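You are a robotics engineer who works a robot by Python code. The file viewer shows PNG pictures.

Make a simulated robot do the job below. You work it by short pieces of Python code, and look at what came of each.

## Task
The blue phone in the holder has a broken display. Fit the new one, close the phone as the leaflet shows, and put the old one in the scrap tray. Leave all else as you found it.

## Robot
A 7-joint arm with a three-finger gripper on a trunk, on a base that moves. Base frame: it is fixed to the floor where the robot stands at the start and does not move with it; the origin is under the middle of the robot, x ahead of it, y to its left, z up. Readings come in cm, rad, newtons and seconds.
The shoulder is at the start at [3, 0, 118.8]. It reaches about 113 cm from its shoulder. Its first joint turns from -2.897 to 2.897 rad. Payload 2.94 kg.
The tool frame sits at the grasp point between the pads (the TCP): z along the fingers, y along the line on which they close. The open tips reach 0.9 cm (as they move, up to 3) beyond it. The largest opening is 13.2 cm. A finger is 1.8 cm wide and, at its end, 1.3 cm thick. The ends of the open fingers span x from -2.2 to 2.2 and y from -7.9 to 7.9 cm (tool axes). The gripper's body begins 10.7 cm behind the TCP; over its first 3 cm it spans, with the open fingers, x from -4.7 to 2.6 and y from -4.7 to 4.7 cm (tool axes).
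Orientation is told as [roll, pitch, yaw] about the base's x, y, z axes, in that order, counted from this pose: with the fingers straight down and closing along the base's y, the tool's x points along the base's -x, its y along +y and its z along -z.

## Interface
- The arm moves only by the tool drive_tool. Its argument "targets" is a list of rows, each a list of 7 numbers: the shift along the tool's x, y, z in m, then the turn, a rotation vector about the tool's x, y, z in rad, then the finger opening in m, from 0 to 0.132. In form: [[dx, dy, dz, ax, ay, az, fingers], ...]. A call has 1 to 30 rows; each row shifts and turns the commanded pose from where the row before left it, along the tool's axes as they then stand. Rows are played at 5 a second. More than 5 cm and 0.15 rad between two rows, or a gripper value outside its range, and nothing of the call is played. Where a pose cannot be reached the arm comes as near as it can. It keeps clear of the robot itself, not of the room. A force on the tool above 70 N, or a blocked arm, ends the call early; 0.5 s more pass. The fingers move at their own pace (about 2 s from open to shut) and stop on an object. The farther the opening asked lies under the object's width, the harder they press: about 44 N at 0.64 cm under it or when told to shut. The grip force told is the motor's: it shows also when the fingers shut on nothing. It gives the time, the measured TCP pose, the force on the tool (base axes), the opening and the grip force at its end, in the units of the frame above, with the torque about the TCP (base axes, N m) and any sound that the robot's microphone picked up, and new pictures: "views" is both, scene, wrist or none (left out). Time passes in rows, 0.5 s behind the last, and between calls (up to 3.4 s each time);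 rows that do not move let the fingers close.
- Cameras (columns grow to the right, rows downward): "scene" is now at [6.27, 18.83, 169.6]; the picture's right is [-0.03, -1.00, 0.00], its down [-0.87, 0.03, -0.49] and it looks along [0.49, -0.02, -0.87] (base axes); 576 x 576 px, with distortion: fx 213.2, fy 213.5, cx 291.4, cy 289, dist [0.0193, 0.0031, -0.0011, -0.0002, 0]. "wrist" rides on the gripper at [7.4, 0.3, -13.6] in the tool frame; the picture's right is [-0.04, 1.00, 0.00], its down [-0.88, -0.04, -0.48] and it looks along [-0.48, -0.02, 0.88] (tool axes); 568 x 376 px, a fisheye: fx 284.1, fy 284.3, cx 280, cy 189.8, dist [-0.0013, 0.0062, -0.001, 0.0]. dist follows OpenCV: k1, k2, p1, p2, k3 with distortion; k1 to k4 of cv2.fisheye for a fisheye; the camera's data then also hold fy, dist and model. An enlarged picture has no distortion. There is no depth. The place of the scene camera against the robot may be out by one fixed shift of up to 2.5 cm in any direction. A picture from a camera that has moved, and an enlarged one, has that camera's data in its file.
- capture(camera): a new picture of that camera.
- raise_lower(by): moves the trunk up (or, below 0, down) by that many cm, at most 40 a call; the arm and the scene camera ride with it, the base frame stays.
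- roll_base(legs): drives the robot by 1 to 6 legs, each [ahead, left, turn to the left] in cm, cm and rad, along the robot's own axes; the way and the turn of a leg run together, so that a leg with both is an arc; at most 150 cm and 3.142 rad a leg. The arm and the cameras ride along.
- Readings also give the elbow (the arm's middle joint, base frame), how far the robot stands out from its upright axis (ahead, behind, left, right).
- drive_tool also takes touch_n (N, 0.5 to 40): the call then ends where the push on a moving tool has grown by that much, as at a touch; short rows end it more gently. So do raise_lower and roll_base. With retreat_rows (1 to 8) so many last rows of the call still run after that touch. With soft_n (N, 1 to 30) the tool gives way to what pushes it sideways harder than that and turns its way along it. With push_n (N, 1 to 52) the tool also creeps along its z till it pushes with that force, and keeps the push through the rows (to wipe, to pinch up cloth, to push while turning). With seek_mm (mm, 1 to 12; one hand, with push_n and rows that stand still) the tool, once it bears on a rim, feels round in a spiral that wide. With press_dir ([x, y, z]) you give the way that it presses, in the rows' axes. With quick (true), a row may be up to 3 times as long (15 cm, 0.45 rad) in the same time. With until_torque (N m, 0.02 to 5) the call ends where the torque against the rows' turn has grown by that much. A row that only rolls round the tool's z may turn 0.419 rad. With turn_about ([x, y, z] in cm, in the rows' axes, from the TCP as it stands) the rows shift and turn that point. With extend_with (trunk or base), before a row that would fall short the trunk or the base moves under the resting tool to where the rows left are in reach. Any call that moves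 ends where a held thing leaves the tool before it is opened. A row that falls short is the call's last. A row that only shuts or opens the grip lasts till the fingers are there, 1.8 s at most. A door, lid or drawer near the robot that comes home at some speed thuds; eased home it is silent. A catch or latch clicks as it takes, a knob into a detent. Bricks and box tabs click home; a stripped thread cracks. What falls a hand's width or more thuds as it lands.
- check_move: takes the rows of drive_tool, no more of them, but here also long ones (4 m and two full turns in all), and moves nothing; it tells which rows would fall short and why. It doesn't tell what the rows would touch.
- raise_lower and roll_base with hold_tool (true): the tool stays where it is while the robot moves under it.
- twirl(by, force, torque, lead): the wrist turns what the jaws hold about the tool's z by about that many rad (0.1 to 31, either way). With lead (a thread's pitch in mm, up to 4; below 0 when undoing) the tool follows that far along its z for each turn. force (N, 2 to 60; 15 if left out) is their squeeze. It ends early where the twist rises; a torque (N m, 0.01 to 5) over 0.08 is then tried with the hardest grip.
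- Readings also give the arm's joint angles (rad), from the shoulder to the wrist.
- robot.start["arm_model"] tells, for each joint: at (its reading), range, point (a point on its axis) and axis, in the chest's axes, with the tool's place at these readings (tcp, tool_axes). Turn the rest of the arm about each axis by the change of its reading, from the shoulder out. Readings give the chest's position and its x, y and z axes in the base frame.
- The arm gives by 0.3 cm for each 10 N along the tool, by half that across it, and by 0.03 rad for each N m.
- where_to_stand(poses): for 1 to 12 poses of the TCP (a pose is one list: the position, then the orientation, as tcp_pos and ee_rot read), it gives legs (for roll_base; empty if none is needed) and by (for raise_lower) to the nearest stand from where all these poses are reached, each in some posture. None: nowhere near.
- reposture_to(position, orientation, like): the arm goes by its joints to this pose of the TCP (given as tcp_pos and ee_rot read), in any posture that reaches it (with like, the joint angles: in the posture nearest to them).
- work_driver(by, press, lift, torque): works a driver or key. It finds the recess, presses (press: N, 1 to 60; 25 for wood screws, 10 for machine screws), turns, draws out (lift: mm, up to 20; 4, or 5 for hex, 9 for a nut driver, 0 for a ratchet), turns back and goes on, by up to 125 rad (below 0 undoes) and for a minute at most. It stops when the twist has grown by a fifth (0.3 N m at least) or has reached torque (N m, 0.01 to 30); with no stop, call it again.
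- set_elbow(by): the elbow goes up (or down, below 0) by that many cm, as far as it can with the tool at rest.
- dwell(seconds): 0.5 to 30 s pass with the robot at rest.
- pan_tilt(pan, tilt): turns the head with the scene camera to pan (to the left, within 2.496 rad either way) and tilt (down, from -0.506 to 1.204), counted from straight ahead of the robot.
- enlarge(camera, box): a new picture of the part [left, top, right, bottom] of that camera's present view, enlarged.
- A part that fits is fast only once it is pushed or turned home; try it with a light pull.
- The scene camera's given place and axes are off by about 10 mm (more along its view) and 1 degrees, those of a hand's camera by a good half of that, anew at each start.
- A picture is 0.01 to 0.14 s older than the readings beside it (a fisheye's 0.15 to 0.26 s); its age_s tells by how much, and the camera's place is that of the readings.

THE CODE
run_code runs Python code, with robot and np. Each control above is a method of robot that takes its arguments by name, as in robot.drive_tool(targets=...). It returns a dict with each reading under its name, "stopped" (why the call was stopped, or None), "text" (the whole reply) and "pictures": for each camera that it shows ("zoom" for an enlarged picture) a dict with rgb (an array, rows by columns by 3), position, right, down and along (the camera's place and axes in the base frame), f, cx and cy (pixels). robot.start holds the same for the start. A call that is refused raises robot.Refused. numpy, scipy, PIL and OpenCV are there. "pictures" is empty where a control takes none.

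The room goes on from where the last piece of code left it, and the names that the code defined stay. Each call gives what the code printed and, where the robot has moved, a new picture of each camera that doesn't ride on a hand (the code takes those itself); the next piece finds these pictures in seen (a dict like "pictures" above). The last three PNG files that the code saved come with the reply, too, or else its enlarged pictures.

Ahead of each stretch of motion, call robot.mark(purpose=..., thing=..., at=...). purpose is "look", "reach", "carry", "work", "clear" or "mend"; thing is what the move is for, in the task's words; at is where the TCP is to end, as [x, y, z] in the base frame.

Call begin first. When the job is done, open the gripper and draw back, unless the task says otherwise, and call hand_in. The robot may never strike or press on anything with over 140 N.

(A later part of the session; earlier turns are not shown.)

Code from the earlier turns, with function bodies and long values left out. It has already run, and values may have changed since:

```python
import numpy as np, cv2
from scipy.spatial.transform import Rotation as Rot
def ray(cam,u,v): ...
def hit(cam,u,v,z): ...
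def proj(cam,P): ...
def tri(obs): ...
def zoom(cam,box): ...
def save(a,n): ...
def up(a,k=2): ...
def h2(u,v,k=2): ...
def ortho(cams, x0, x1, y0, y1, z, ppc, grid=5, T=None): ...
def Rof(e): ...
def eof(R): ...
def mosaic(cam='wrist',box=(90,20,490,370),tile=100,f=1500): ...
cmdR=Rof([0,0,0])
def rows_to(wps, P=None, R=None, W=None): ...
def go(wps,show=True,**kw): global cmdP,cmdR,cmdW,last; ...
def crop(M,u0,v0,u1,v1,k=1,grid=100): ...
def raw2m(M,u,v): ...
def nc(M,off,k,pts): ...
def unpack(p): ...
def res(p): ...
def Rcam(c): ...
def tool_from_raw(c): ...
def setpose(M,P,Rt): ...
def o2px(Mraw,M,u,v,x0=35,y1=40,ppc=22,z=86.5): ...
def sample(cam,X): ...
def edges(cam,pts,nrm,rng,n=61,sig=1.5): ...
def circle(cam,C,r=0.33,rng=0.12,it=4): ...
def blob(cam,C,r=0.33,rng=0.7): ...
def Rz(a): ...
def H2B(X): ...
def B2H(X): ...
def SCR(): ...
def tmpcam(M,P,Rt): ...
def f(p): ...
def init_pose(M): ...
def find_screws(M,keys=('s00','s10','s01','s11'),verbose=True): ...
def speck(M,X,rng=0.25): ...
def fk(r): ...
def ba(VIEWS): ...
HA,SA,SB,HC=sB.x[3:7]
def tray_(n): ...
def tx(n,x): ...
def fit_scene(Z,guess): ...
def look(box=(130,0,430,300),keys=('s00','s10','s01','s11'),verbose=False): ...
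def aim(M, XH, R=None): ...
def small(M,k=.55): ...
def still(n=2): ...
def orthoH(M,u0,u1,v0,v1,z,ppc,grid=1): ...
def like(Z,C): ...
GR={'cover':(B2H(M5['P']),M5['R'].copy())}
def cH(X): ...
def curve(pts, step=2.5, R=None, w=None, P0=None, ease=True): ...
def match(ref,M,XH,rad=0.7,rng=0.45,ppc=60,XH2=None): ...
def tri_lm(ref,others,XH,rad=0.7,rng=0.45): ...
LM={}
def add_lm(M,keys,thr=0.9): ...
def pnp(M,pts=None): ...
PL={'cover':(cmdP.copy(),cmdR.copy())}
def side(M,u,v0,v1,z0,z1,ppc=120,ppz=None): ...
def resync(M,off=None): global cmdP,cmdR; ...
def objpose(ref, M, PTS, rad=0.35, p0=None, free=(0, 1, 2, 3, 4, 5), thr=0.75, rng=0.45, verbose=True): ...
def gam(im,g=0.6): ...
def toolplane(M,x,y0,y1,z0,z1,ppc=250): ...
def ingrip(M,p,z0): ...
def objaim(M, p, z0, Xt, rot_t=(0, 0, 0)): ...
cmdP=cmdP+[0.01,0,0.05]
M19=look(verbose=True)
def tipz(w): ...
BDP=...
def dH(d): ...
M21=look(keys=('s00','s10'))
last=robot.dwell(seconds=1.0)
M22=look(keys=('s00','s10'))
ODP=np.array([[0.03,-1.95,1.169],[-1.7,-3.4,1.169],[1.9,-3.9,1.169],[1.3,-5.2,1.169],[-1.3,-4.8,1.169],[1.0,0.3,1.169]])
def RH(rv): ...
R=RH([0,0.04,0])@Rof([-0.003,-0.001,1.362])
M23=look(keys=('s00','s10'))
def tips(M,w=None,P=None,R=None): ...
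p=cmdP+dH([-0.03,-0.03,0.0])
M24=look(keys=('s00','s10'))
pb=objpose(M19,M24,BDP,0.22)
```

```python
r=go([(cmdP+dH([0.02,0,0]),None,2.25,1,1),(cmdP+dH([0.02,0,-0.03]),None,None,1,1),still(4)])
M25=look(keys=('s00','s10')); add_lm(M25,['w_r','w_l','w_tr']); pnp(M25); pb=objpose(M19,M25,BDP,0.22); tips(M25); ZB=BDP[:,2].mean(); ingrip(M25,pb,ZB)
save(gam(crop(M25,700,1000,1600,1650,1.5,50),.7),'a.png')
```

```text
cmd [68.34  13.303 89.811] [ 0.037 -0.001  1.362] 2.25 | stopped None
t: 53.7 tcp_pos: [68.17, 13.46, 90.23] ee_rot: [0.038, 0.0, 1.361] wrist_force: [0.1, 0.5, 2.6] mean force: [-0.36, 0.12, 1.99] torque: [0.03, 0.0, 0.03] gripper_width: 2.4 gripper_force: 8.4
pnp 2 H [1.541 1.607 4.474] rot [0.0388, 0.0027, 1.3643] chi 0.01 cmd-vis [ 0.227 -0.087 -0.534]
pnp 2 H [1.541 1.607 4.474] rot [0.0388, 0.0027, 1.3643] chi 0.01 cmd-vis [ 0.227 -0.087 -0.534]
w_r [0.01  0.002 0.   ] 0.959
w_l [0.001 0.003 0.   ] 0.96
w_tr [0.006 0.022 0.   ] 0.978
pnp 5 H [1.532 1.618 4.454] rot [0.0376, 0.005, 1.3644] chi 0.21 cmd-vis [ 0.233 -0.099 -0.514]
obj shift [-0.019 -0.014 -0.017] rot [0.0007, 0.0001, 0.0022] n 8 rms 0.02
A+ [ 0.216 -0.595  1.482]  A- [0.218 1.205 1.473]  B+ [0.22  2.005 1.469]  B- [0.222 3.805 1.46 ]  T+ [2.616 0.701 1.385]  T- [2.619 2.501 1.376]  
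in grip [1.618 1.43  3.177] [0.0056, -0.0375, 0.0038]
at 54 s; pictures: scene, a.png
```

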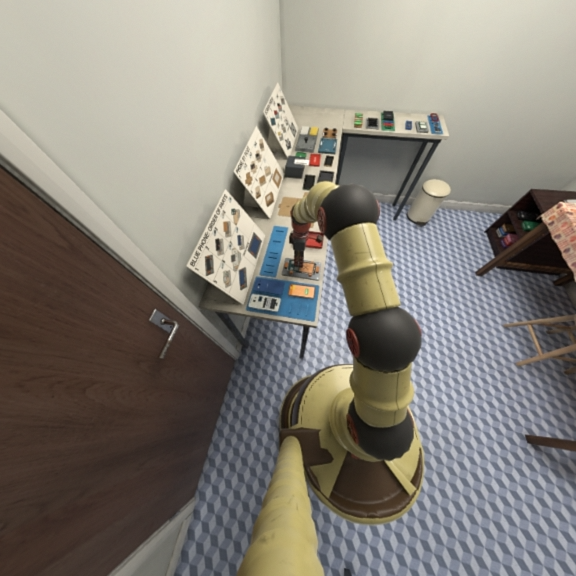

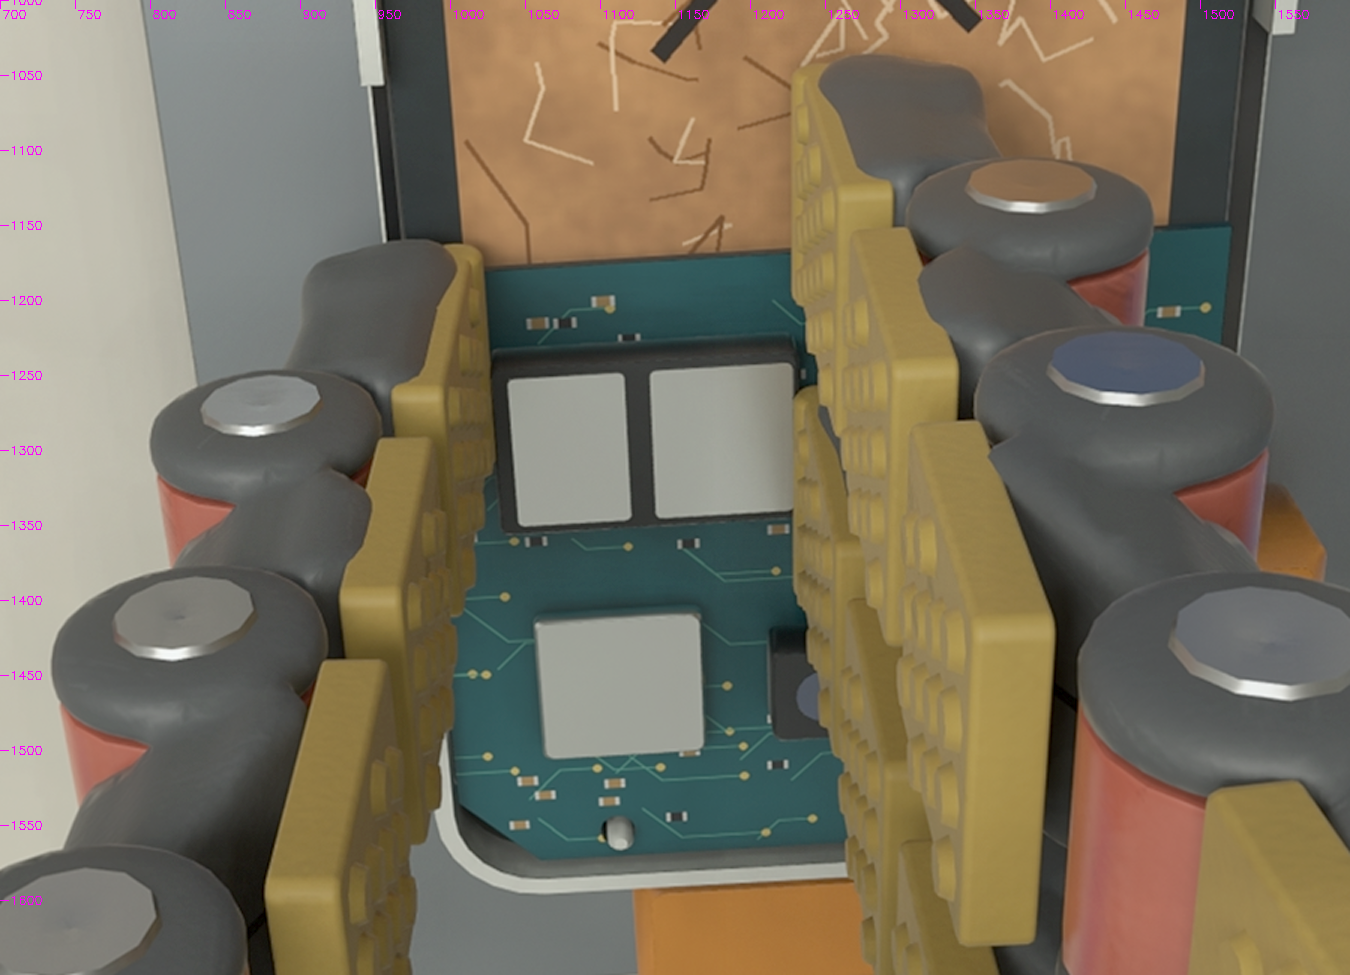

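```python
GR['board']=(B2H(M25['P']),M25['R'].copy(),cmdP.copy(),cmdR.copy())
robot.mark(purpose='work',thing='main board: lift it off its pins',at=(cmdP+[0,0,0.7]).tolist())
r=go([(cmdP+[0,0,0.7],None,None,0.1),still(3)],touch_n=6)
M26=look(keys=('s00','s10')); add_lm(M26,['w_r','w_l']); pnp(M26); pb2=objpose(M19,M26,BDP,0.22,p0=pb+[0,0,.6,0,0,0]); ingrip(M26,pb2,ZB)
save(gam(crop(M26,700,1000,1600,1650,1.5,50),.7),'a.png'); Zs=zoom('scene',[284,248,318,282]); save(gam(up(Zs,2),.8),'b.png')
```

```text
cmd [68.34  13.303 90.511] [ 0.037 -0.001  1.362] 2.25 | stopped None
t: 55.9 tcp_pos: [68.33, 13.26, 90.73] ee_rot: [0.038, 0.0, 1.361] wrist_force: [0.4, -0.3, -0.1] mean force: [-0.27, -0.16, -0.37] torque: [0.02, 0.01, 0.0] gripper_width: 2.4 gripper_force: 8.2
pnp 2 H [1.628 1.505 5.039] rot [0.04, 0.004, 1.3635] chi 0.01 cmd-vis [ 0.161  0.031 -0.399]
pnp 2 H [1.628 1.505 5.039] rot [0.04, 0.004, 1.3635] chi 0.01 cmd-vis [ 0.161  0.031 -0.399]
w_r [0.014 0.001 0.   ] 0.957
w_l [0.002 0.006 0.   ] 0.958
pnp 4 H [1.613 1.514 5.029] rot [0.0379, 0.0057, 1.3638] chi 0.25 cmd-vis [ 0.175  0.018 -0.389]
obj shift [ 0.06  -0.118  0.56 ] rot [0.0, 0.0002, 0.0014] n 8 rms 0.03
in grip [1.618 1.43  3.177] [0.0057, -0.0377, 0.0036]
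at 56 s; pictures: scene, a.png, b.png
```

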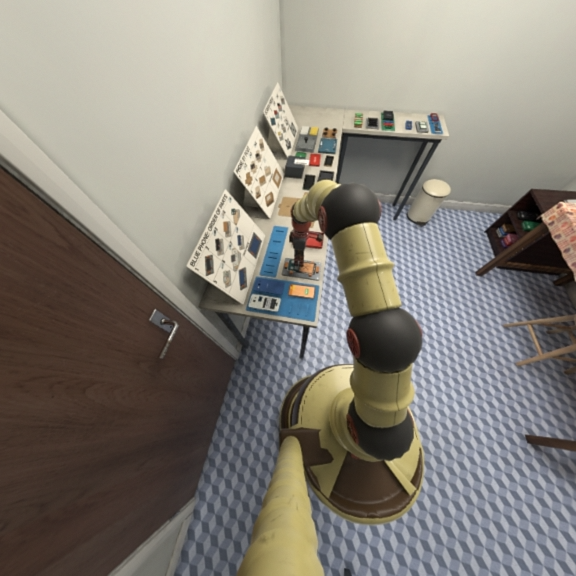

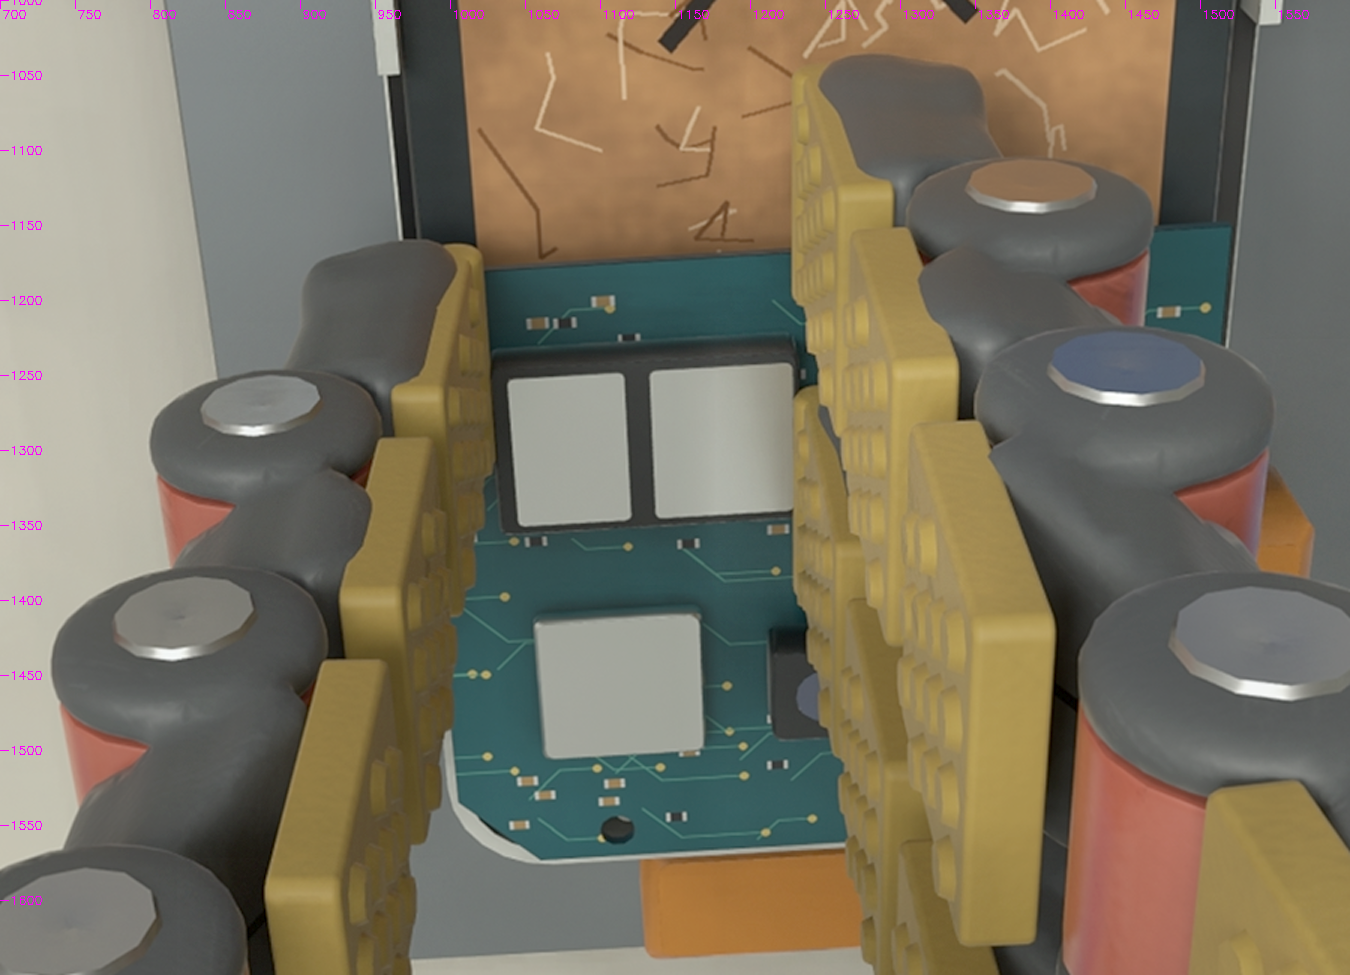

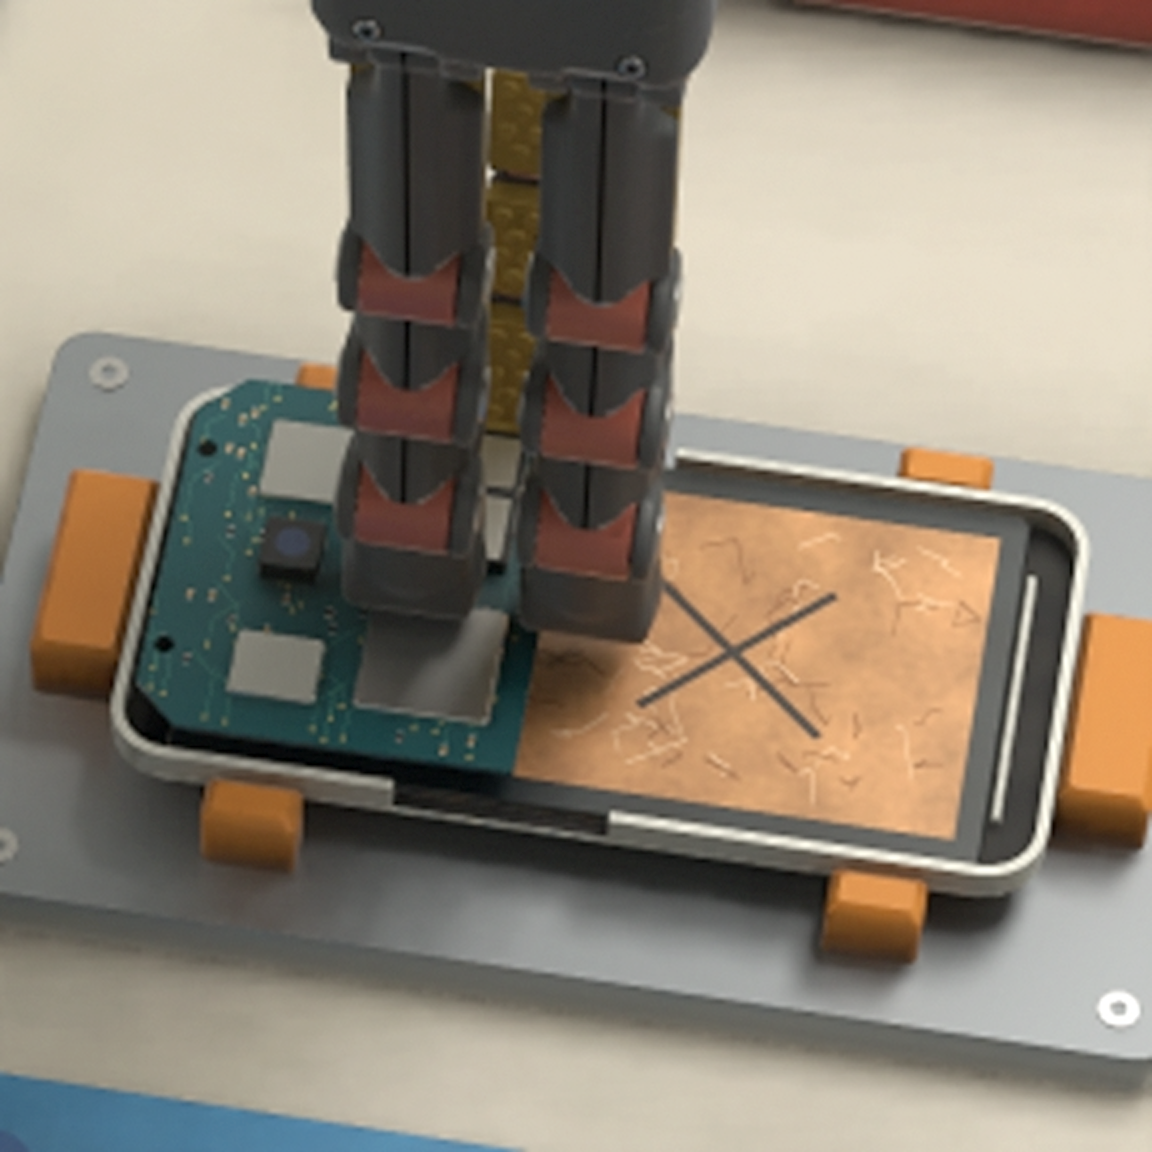

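```python
BRD=np.array([-2.51,11.83,ZB-1.22])
p,R=objaim(M26,pb2,ZB,BRD+[0,0,0.45])
robot.mark(purpose='carry',thing='main board to the ribs behind the holder',at=(p-[0,0,.45]).tolist())
r=go(curve([cmdP+[0,0,2.2],p+[0,0,4],p],1.8,R)+[still(2)])
M27=look(box=(30,0,500,330),keys=('s01','s11'),verbose=True)
add_lm(M27,['w_tr','m2_fl','m_br','m2_bl'],0.93); pnp(M27)
pb3=objpose(M19,M27,BDP,0.22,p0=np.r_[pb2[:3]+B2H(M27['P'])-B2H(M26['P']),0,0,0]); ingrip(M27,pb3,ZB)
save(orthoH(M27,-18,12,0,22,-0.04,45),'a.png'); Zs=zoom('scene',[245,240,322,290]); save(up(Zs),'b.png')
```

```text
cmd [68.255 25.522 89.181] [ 0.037 -0.001  1.361] 2.25 | stopped None
t: 58.6 tcp_pos: [68.26, 25.57, 89.62] ee_rot: [0.042, -0.005, 1.361] wrist_force: [0.7, -0.4, -0.8] mean force: [0.43, 0.33, -0.1] torque: [0.03, 0.0, 0.02] gripper_width: 2.4 gripper_force: 8.5
s01 [-4.317  8.462  0.   ] 0.292 0.0033 True
s11 [4.411 8.45  0.   ] 0.291 0.0023 True
pnp 2 H [-0.847 13.414  3.816] rot [0.0419, -0.0006, 1.3626] chi 0.01 cmd-vis [ 0.078  0.086 -0.505]
s01 [-4.374  8.254  0.   ] 0.293 0.0034 True
s11 [4.374 8.254 0.   ] 0.291 0.0022 True
pnp 2 H [-0.847 13.414  3.816] rot [0.0419, -0.0006, 1.3626] chi 0.01 cmd-vis [ 0.078  0.086 -0.505]
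w_tr [-0.001  0.015  0.   ] 0.858
m2_fl [-0.002  0.043  0.   ] 0.948
m_br [-0.467  0.316  0.   ] 0.678
m2_bl [0.333 1.852 0.   ] 0.372
pnp 3 H [-0.851 13.439  3.78 ] rot [0.0412, 0.0061, 1.3627] chi 1.03 cmd-vis [ 0.076  0.061 -0.469]
obj shift [-2.42  11.807 -0.673] rot [-0.0, 0.0039, -0.0004] n 8 rms 0.05
in grip [1.618 1.434 3.166] [0.006, -0.0374, 0.003]
at 59 s; pictures: scene, a.png, b.png
```

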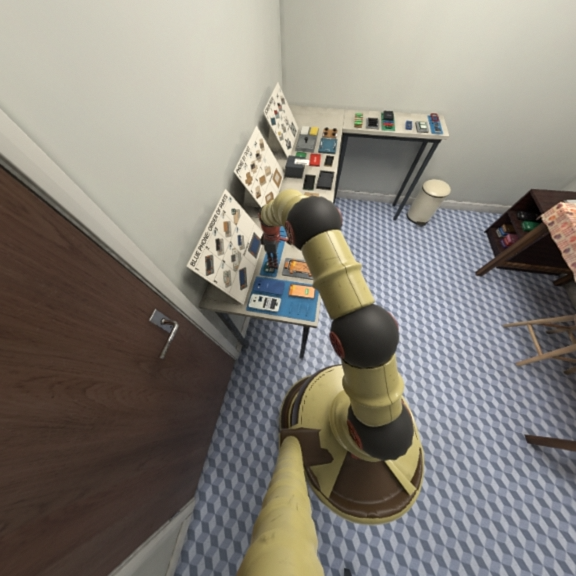

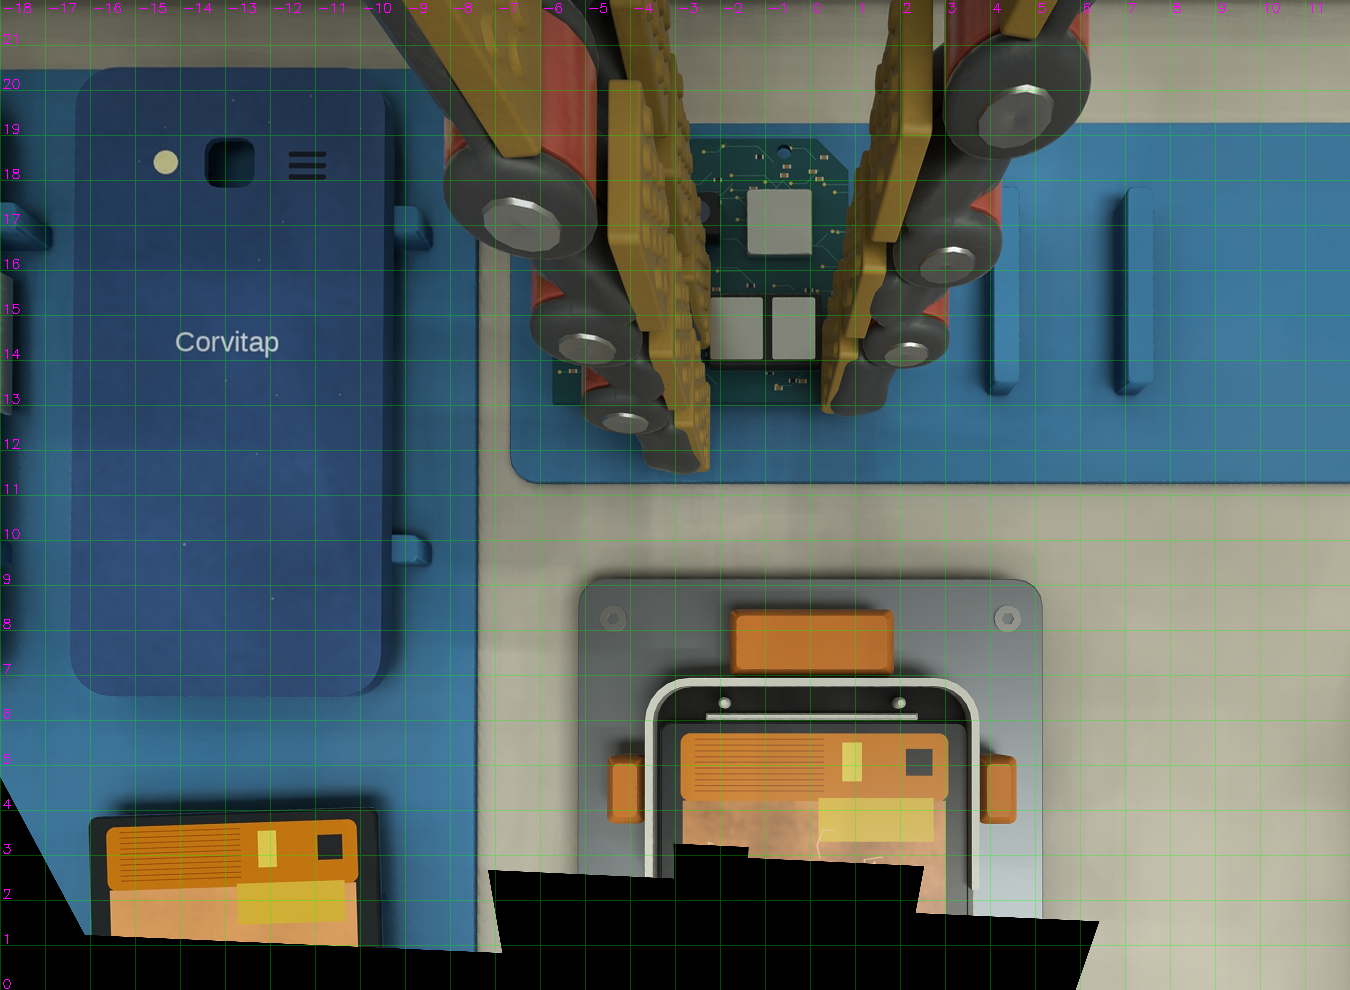

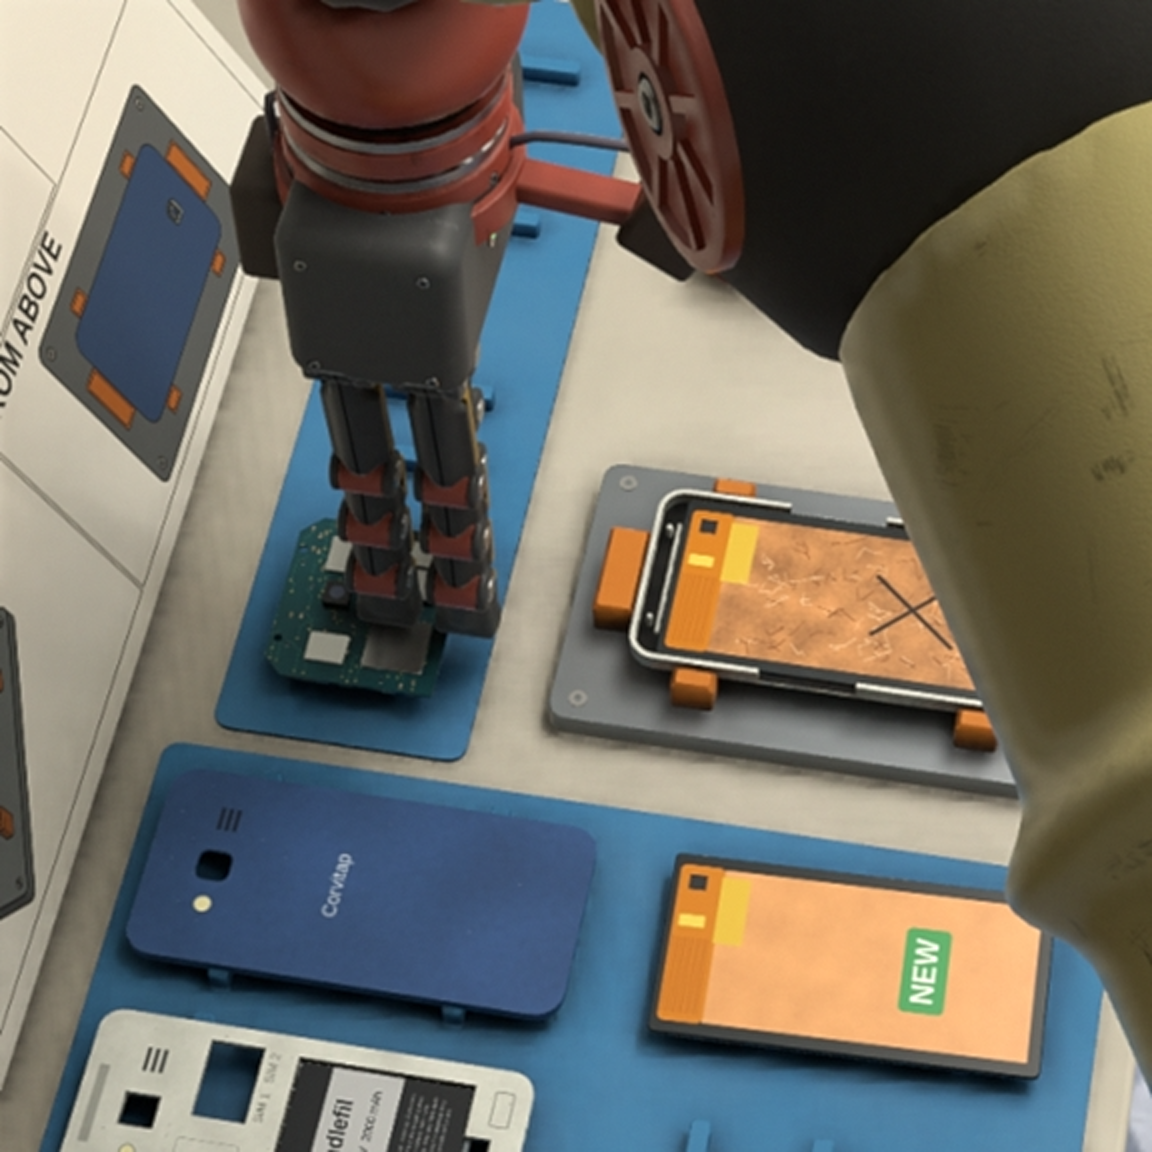

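```python
r=go([(cmdP+[0,0,-0.58],None,None,0.15),still(4)],touch_n=5)
M28=look(box=(130,0,430,300),keys=('s01','s11')); add_lm(M28,['m2_fl'],0.9); pnp(M28)
pb4=objpose(M19,M28,BDP,0.22,p0=pb3-[0,0,.55,0,0,0]); ingrip(M28,pb4,ZB)
save(gam(orthoH(M27,-4.5,4.5,3,8,1.17,160,0.5),.8),'a.png')
save(gam(side(M27,-9.3,1,8,-0.8,0.8,200,300),1),'b.png')
```

```text
cmd [68.255 25.522 88.601] [ 0.037 -0.001  1.361] 2.25 | stopped None
t: 60.4 tcp_pos: [68.2, 25.66, 89.06] ee_rot: [0.039, -0.005, 1.359] wrist_force: [0.1, -0.7, 1.0] mean force: [0.07, -0.5, 0.62] torque: [-0.06, 0.0, 0.01] gripper_width: 2.4 gripper_force: 7.8
pnp 2 H [-0.903 13.511  3.261] rot [0.0403, -0.0008, 1.3624] chi 0.01 cmd-vis [ 0.113 -0.02  -0.53 ]
pnp 2 H [-0.903 13.511  3.261] rot [0.0403, -0.0008, 1.3624] chi 0.01 cmd-vis [ 0.113 -0.02  -0.53 ]
m2_fl [0.002 0.048 0.   ] 0.947
pnp 3 H [-0.904 13.535  3.221] rot [0.0403, 0.0068, 1.3625] chi 1.23 cmd-vis [ 0.109 -0.043 -0.491]
obj shift [-2.468 11.902 -1.242] rot [-0.0014, 0.0026, -0.0008] n 8 rms 0.03
in grip [1.616 1.432 3.176] [0.0053, -0.0377, 0.0027]
at 60 s; pictures: scene, a.png, b.png
```

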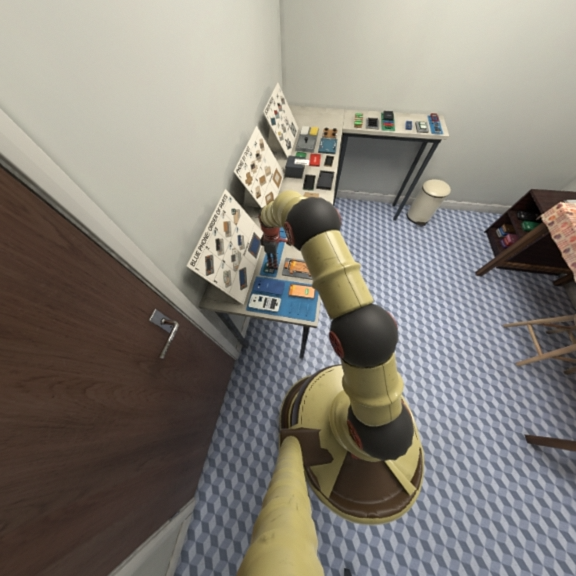

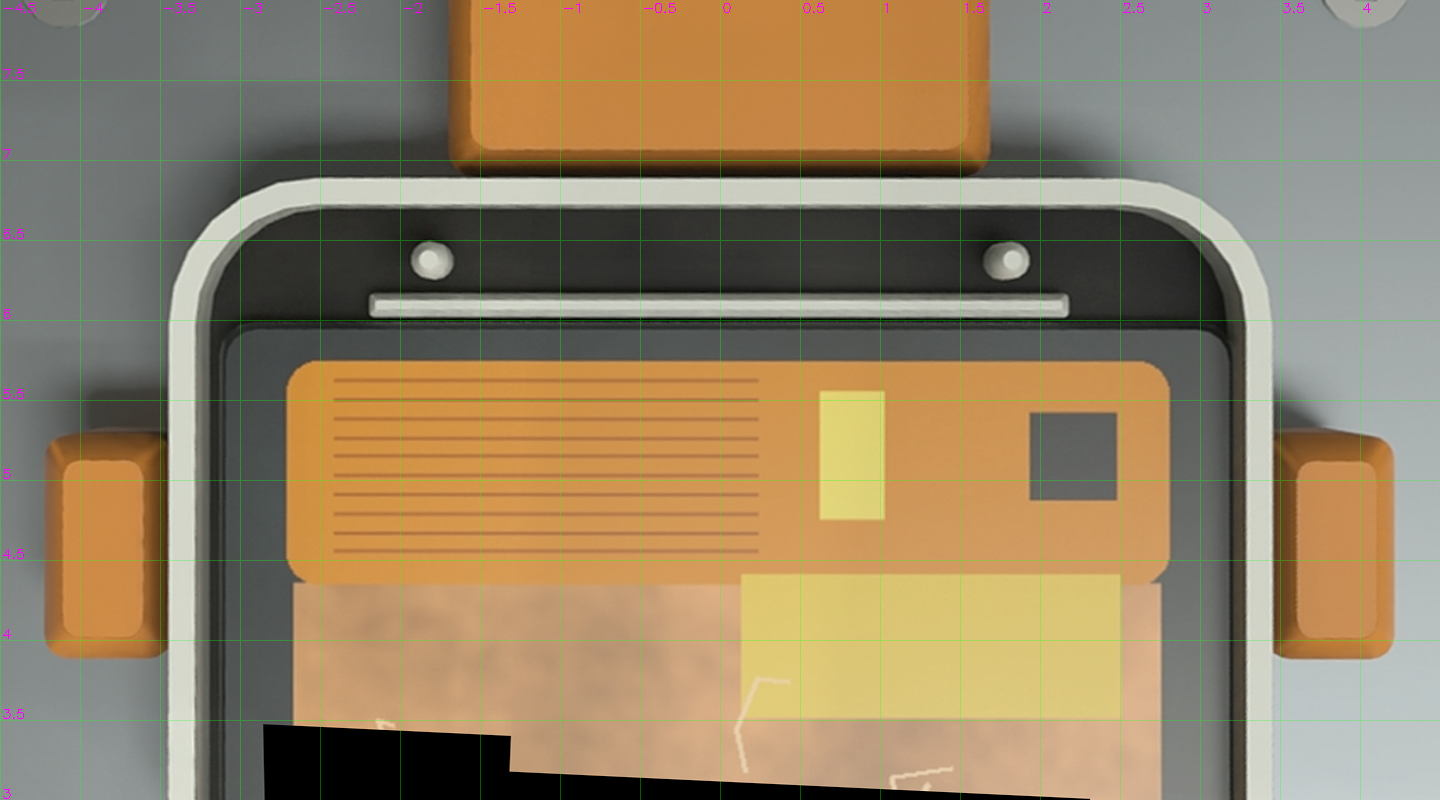

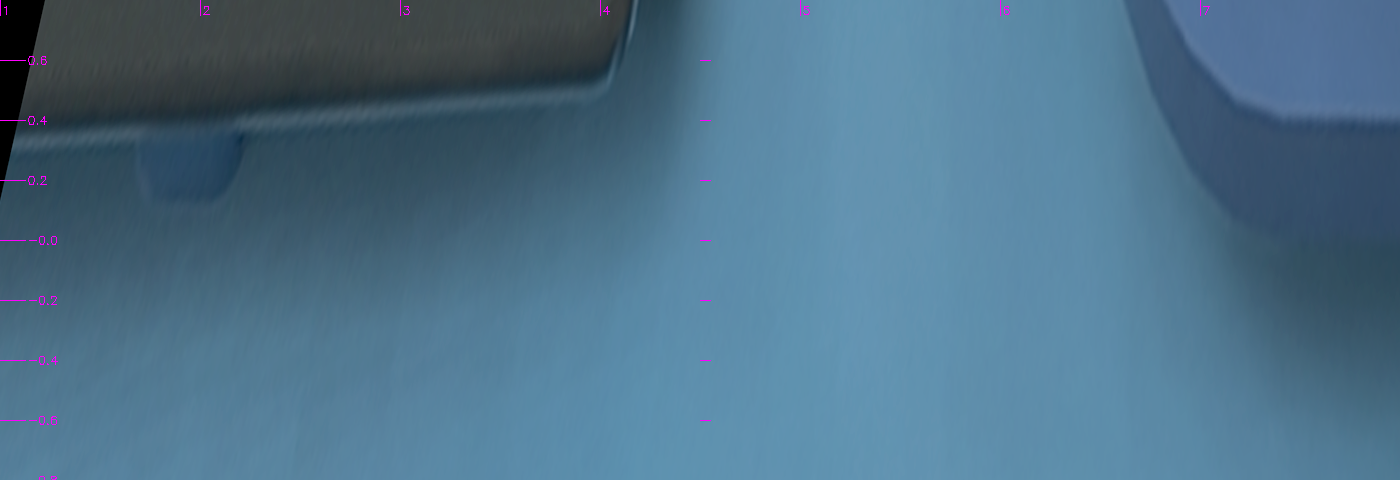

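```python
RHO=0.23
TL=np.array([[0,-1,0],[-1,0,0],[0,0,-1.]]).T   # level tool axes in H
def tiltH(phi,gam,psi): return Rot.from_euler('z',psi).as_matrix()@Rot.from_euler('y',gam).as_matrix()@Rot.from_euler('x',phi).as_matrix()@TL
def fingerpts(xc,s,w,caps=False):
    th=np.linspace(-0.3,np.pi,50); xs=np.linspace(-.9,.9,181); z0=tipz(w)
    X,T=np.meshgrid(xs,th); r=RHO+0*X
    if caps: r=np.sqrt(np.clip(RHO**2-np.clip(abs(X)-(.9-RHO),0,None)**2,0,None))
    P=np.c_[(xc+X).ravel(),(s*(w/2+RHO-r*np.cos(T))).ravel(),(z0-RHO+r*np.sin(T)).ravel()]
    X,Z=np.meshgrid(xs,np.linspace(0,1.2,61)); Q=np.c_[(xc+X).ravel(),(s*(w/2+0.026*Z)).ravel(),(z0-RHO-Z).ravel()]
    return np.vstack([P,Q])
from scipy.optimize import brentq
def evalgrip(phi,psi,b=0.16,caps=False,W=6.28):
    w=W
    for it in range(3):
        A=fingerpts(1.3,1,w,caps);T=fingerpts(0,-1,w,caps)
        gam=brentq(lambda g:(A@tiltH(phi,g,psi).T)[:,2].min()-(T@tiltH(phi,g,psi).T)[:,2].min(),-.5,.5)
        R=tiltH(phi,gam,psi); a=A@R.T;t=T@R.T; z0=a[:,2].min()
        def c(p,s,b): q=p[p[:,2]<=z0+b]; return q[(s*q[:,0]).argmax()]
        ca,ct=c(a,1,b),c(t,-1,b); w+=W-(ct[0]-ca[0])
    sa=(c(a,1,b+.03)[0]-c(a,1,b-.03)[0])/.06; st=-(c(t,-1,b+.03)[0]-c(t,-1,b-.03)[0])/.06
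    d=(ct-ca)/np.linalg.norm(ct-ca); na=np.array([1,0,-sa])/np.hypot(1,sa); nt=np.array([-1,0,-st])/np.hypot(1,st)
    return gam,w,np.degrees(np.arccos(na@d)),np.degrees(np.arccos(-nt@d)),np.degrees(np.arctan([sa,st])),ct[1]-ca[1]
for phi in (12,20,30,40):
    for psi in (0,-3,-6):
        print(phi,psi,*[ '| g %.3f w %.2f A %.0f T %.0f sl %s off %.2f'%evalgrip(np.radians(phi),np.radians(psi),caps=c) for c in (False,True)])
```

```text
12 0 | g 0.040 w 6.25 A 21 T 24 sl [17.668 20.863] off 1.27 | g 0.040 w 6.25 A 23 T 20 sl [19.798 17.07 ] off 1.26
12 -3 | g 0.041 w 6.19 A 20 T 23 sl [18.714 21.355] off 0.94 | g 0.041 w 6.19 A 21 T 19 sl [19.387 17.493] off 0.94
12 -6 | g 0.041 w 6.16 A 28 T 22 sl [28.146 21.798] off 0.40 | g 0.041 w 6.16 A 28 T 18 sl [28.145 17.98 ] off 0.40
20 0 | g 0.066 w 6.24 A 23 T 24 sl [20.321 21.903] off 1.19 | g 0.066 w 6.25 A 24 T 29 sl [20.587 26.409] off 1.36
20 -3 | g 0.067 w 6.19 A 20 T 22 sl [18.535 20.539] off 0.91 | g 0.067 w 6.19 A 20 T 34 sl [18.703 33.624] off 0.85
20 -6 | g 0.067 w 6.15 A 22 T 22 sl [21.283 21.329] off 0.54 | g 0.067 w 6.15 A 22 T 40 sl [21.445 39.753] off 0.53
30 0 | g 0.097 w 6.24 A 16 T 18 sl [12.912 14.759] off 1.14 | g 0.097 w 6.25 A 11 T 31 sl [ 5.505 29.647] off 1.01
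30 -3 | g 0.098 w 6.19 A 15 T 18 sl [13.61  16.118] off 0.81 | g 0.097 w 6.21 A 13 T 37 sl [11.905 36.228] off 0.69
30 -6 | g 0.098 w 6.15 A 17 T 18 sl [16.713 17.429] off 0.45 | g 0.098 w 6.18 A 18 T 42 sl [18.116 41.802] off 0.24
40 0 | g 0.124 w 6.22 A 13 T 18 sl [ 8.635 14.962] off 1.03 | g 0.124 w 6.24 A 11 T 8 sl [ 7.555 -0.   ] off 0.87
40 -3 | g 0.125 w 6.18 A 12 T 18 sl [10.247 17.177] off 0.65 | g 0.125 w 6.20 A 12 T 5 sl [11.5 -0. ] off 0.55
40 -6 | g 0.126 w 6.15 A 14 T 20 sl [13.513 19.315] off 0.32 | g 0.125 w 6.18 A 17 T 1 sl [17.226 -0.   ] off 0.13
at 60 s; pictures: none, as the robot has not moved
```

```python
PHI,PSI=np.radians(25),np.radians(-3)
gam_,wD,*rest=evalgrip(PHI,PSI); print(gam_,wD,rest)
RTH=tiltH(PHI,gam_,PSI); RT=Rz(HA)@RTH
def lips(PH,RH_,w,show=True):
    out={}
    for n,xc,s in (('A',1.3,1),('B',-1.3,1),('T',0,-1)):
        p=fingerpts(xc,s,w)@RH_.T+PH; lo=p[p[:,2].argmin()]; q=p[p[:,2]<lo[2]+0.47]; e=p[p[:,2]<lo[2]+0.17]
        out[n]=(lo,(s*e[:,0]).max()*s,q[:,1].min(),q[:,1].max())
        if show: print(n,'low',lo,'inner u %.3f'%out[n][1],'v span under wall top %.2f..%.2f'%out[n][2:])
    return out
o=lips(np.zeros(3),RTH,wD,False)
DG=np.array([0.04-(o['A'][1]+o['T'][1])/2,-0.08-o['A'][0][1],1.01-o['A'][0][2]]); print(DG); lips(DG,RTH,wD)
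VB=Rot.from_euler('xyz',[0.001,0.004,0]).as_matrix()   # vision's reading of a level tool
PL['board']=(cmdP.copy(),cmdR.copy(),B2H(M28['P']))
pT=cH(DG+[0,0,1.1]); RTc=Rot.from_euler('xyz',[-0.002,-0.002,-0.003]).as_matrix()@RT
rows=rows_to([(cmdP+[0,0,3],None,None,5),(pT,RTc,6.8,5)])[0]; print(robot.check_move(targets=rows)['text'])
robot.mark(purpose='clear',thing='main board',at=(cmdP+[0,0,0.9]).tolist())
r=go([(cmdP+[0,0,0.02],None,2.85,1,1),still(1),(cmdP+[0,0,0.9],None,None,0.45)])
robot.mark(purpose='reach',thing='old display, through the side notches',at=cH(DG).tolist())
r=go(curve([cmdP+[0,0,4.5],pT+[0,0,3.5],pT],2.5,RTc,6.8)+[still(2)])
for i,X in enumerate(ODP): LM['o%d'%i]=(X.copy(),M19,0.4)
M29=look(box=(100,0,460,280),keys=('s01','s11'),verbose=True); add_lm(M29,['o0','o1','o2','o3','o4','o5']); pnp(M29); add_lm(M29,['o0','o1','o2','o3','o4','o5','w_r','w_l']); pnp(M29)
def lipsM(M,w=None): return lips(B2H(M['P']),Rz(HA).T@VB.T@M['R'],M['w'] if w is None else w)
lipsM(M29,wD)
save(small(M29,.45),'a.png'); Zs=zoom('scene',[245,235,335,300]); save(up(Zs),'b.png')
```

```text
0.08243103281431348 6.189208792526843 [np.float64(17.857278217272835), np.float64(23.65487449895444), array([16.175, 22.444]), np.float64(0.8457409860747589)]
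[0.307 0.477 4.333]
A low [-3.311 -0.08   1.01 ] inner u -3.099 v span under wall top -0.32..0.92
B low [-3.097  2.268  2.105] inner u -2.885 v span under wall top 2.03..3.27
T low [3.409 0.748 1.01 ] inner u 3.179 v span under wall top 0.55..1.75
every row is in reach
cmd [68.255 25.522 89.501] [ 0.037 -0.001  1.361] 2.85 | stopped None
t: 62.0 tcp_pos: [68.28, 25.53, 89.87] ee_rot: [0.04, -0.002, 1.361] wrist_force: [0.6, 0.1, 0.2] torque: [-0.02, 0.01, -0.04] gripper_width: 2.84 gripper_force: 0.0
cmd [66.91  12.534 90.824] [ 0.088 -0.433  1.273] 6.8 | stopped None
t: 64.3 tcp_pos: [66.79, 12.49, 91.17] ee_rot: [0.087, -0.434, 1.273] wrist_force: [0.0, 0.0, 0.7] mean force: [0.09, 0.07, -0.04] torque: [0.0, 0.01, 0.02] gripper_width: 6.85 gripper_force: 0.0
s01 [-4.306  8.451  0.   ] 0.287 0.0229 False
s11 [4.416 8.453 0.   ] 0.295 0.0023 True
o0 [0.036 0.183 0.   ] 0.995
o1 [0.045 0.192 0.   ] 0.904
o2 [0.021 0.187 0.   ] 0.966
o3 [0.021 0.196 0.   ] 0.984
o4 [0.039 0.197 0.   ] 0.942
o5 [0.035 0.177 0.   ] 0.941
pnp 7 H [0.362 0.273 5.322] rot [0.0895, -0.43, 1.2743] chi 0.1 cmd-vis [ 0.223  0.211 -0.369]
o0 [ 0.001 -0.001  0.   ] 0.997
o1 [-0.001 -0.     0.   ] 0.99
o2 [ 0.001 -0.001  0.   ] 0.993
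o3 [-0.    -0.001  0.   ] 0.997
o4 [-0.002  0.     0.   ] 0.984
o5 [ 0.001 -0.002  0.   ] 0.974
w_r [-0.002 -0.01   0.   ] 0.812
w_l [-0.001 -0.01   0.   ] 0.934
pnp 8 H [0.367 0.274 5.321] rot [0.0906, -0.4303, 1.2737] chi 0.15 cmd-vis [ 0.218  0.21  -0.367]
A low [-3.239 -0.292  1.986] inner u -3.029 v span under wall top -0.53..0.72
B low [-3.026  2.061  3.071] inner u -2.815 v span under wall top 1.83..3.08
T low [3.482 0.525 2.008] inner u 3.251 v span under wall top 0.33..1.54
at 64 s; pictures: scene, a.png, b.png
```

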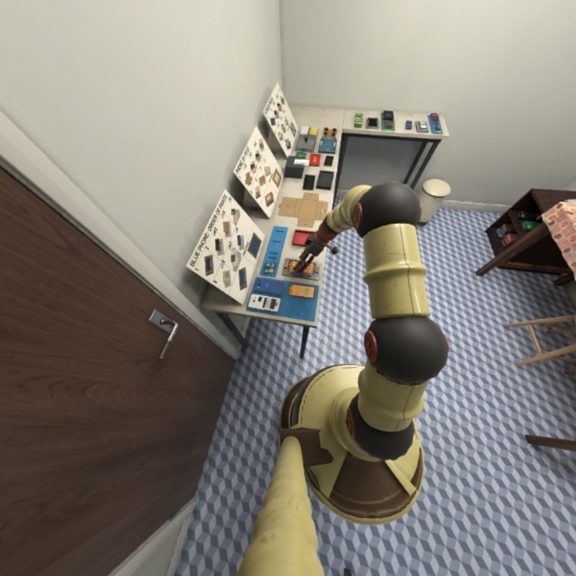

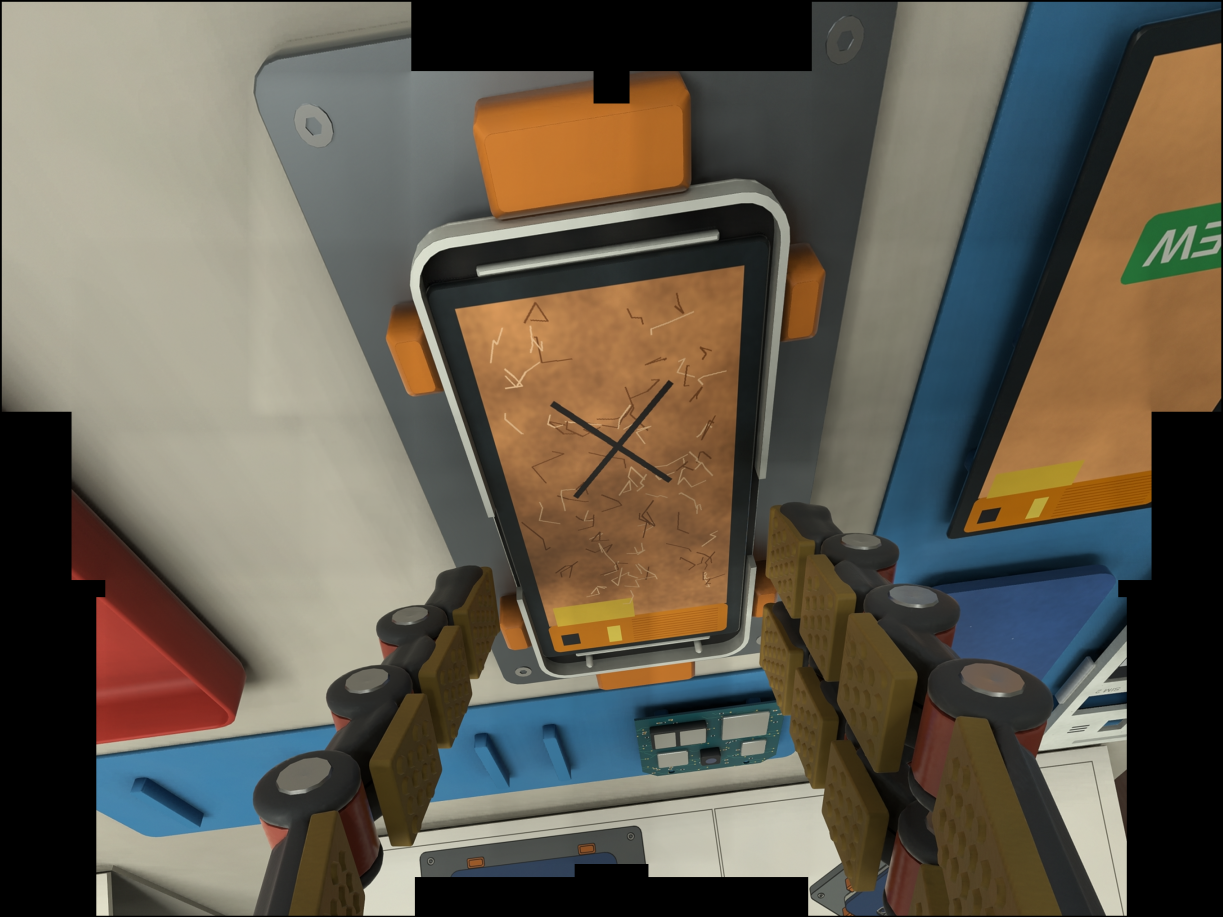

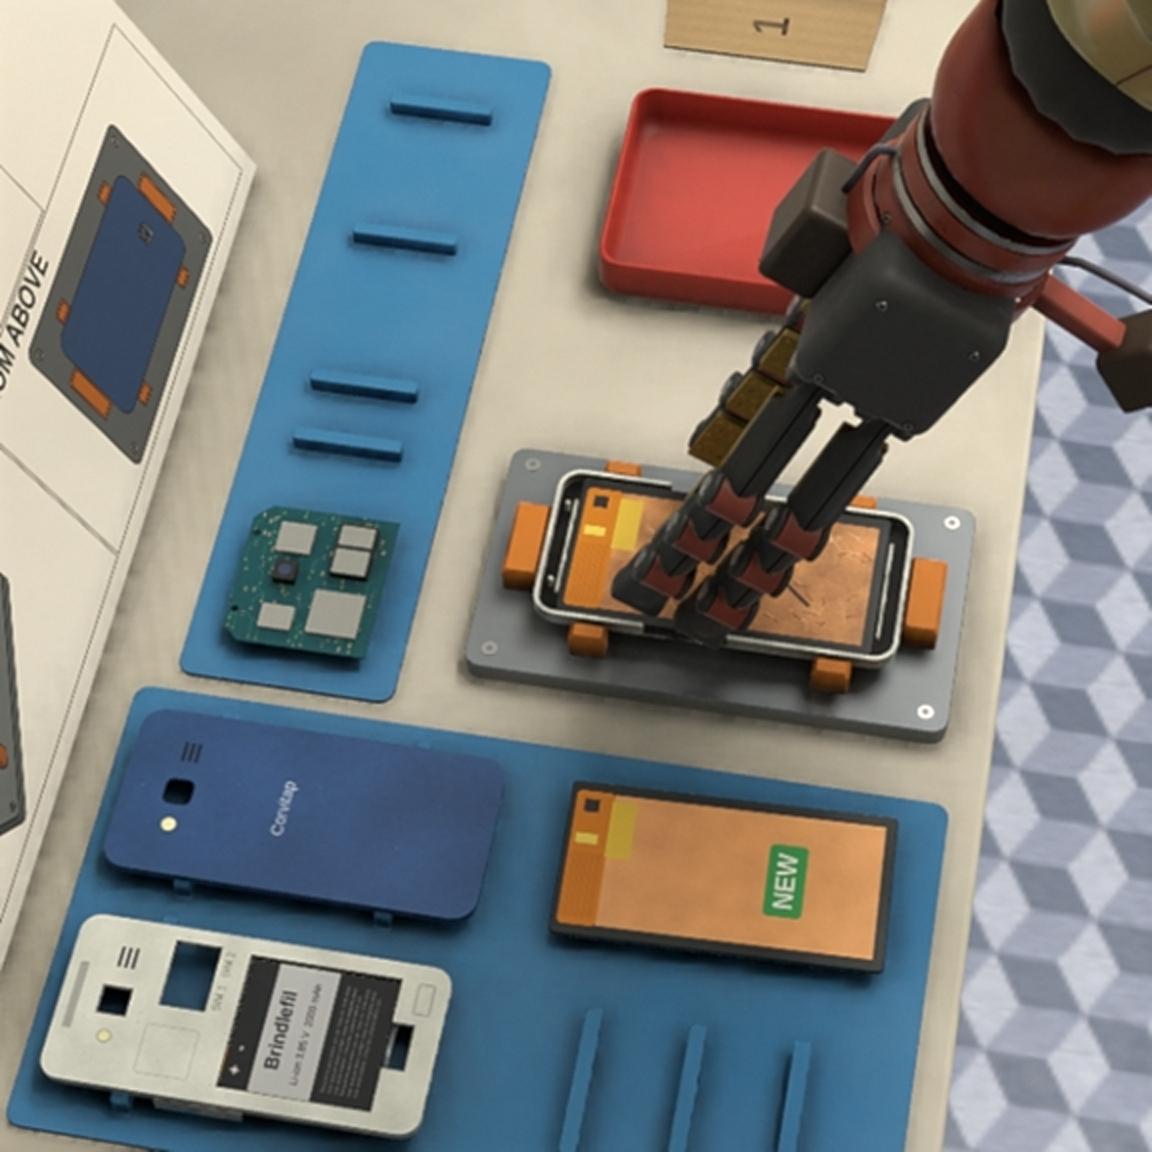

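```python
VB=np.eye(3)
find_screws(M29,('s00','s10','s11'),False); pnp(M29)
p,R=aim(M29,DG+[0,0,0.06],RT)
r=go([(p+[0,0,0.55],R,6.56,0.25),(p,None,None,0.15),still(4)],touch_n=5)
def lookD(keys=('o0','o2','o3','o4','o5')):
    M=look(box=(100,0,460,280),keys=('s00','s10','s11')); 
    if keys: add_lm(M,keys); pnp(M)
    return M
M30=lookD(); lipsM(M30); lipsM(M30,wD)
save(gam(crop(M30,900,1000,1950,1500,1.4,50),.6),'a.png'); Zs=zoom('scene',[284,248,318,282]); save(gam(up(Zs,2),.7),'b.png')
```

```text
pnp 9 H [0.365 0.271 5.328] rot [0.0903, -0.4298, 1.2741] chi 0.17 cmd-vis [ 0.22   0.214 -0.375]
cmd [66.895 12.748 89.889] [ 0.089 -0.438  1.274] 6.56 | stopped None
t: 66.5 tcp_pos: [66.92, 12.72, 90.2] ee_rot: [0.092, -0.44, 1.269] wrist_force: [-0.2, -0.9, -0.2] mean force: [-0.05, 0.27, -0.2] torque: [0.02, -0.03, 0.04] gripper_width: 6.53 gripper_force: 0.0
pnp 3 H [0.385 0.631 4.44 ] rot [0.0961, -0.4349, 1.2713] chi 0.05 cmd-vis [ 0.112  0.078 -0.422]
pnp 3 H [0.386 0.631 4.441] rot [0.0962, -0.4349, 1.2713] chi 0.05 cmd-vis [ 0.111  0.078 -0.422]
o0 [ 0.011 -0.001  0.   ] 0.987
o2 [ 0.01  -0.006  0.   ] 0.94
o3 [ 0.011 -0.004  0.   ] 0.983
o4 [0.009 0.    0.   ] 0.95
o5 [0.011 0.    0.   ] 0.928
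pnp 8 H [0.378 0.633 4.438] rot [0.0943, -0.4346, 1.2718] chi 0.57 cmd-vis [ 0.118  0.075 -0.419]
A low [-3.419  0.078  1.172] inner u -3.206 v span under wall top -0.16..1.08
B low [-3.197  2.426  2.267] inner u -2.984 v span under wall top 2.19..3.43
T low [3.642 0.874 1.122] inner u 3.412 v span under wall top 0.68..1.88
A low [-3.251  0.084  1.126] inner u -3.039 v span under wall top -0.15..1.09
B low [-3.03   2.432  2.22 ] inner u -2.817 v span under wall top 2.20..3.44
T low [3.47  0.899 1.105] inner u 3.241 v span under wall top 0.70..1.90
at 67 s; pictures: scene, a.png, b.png
```

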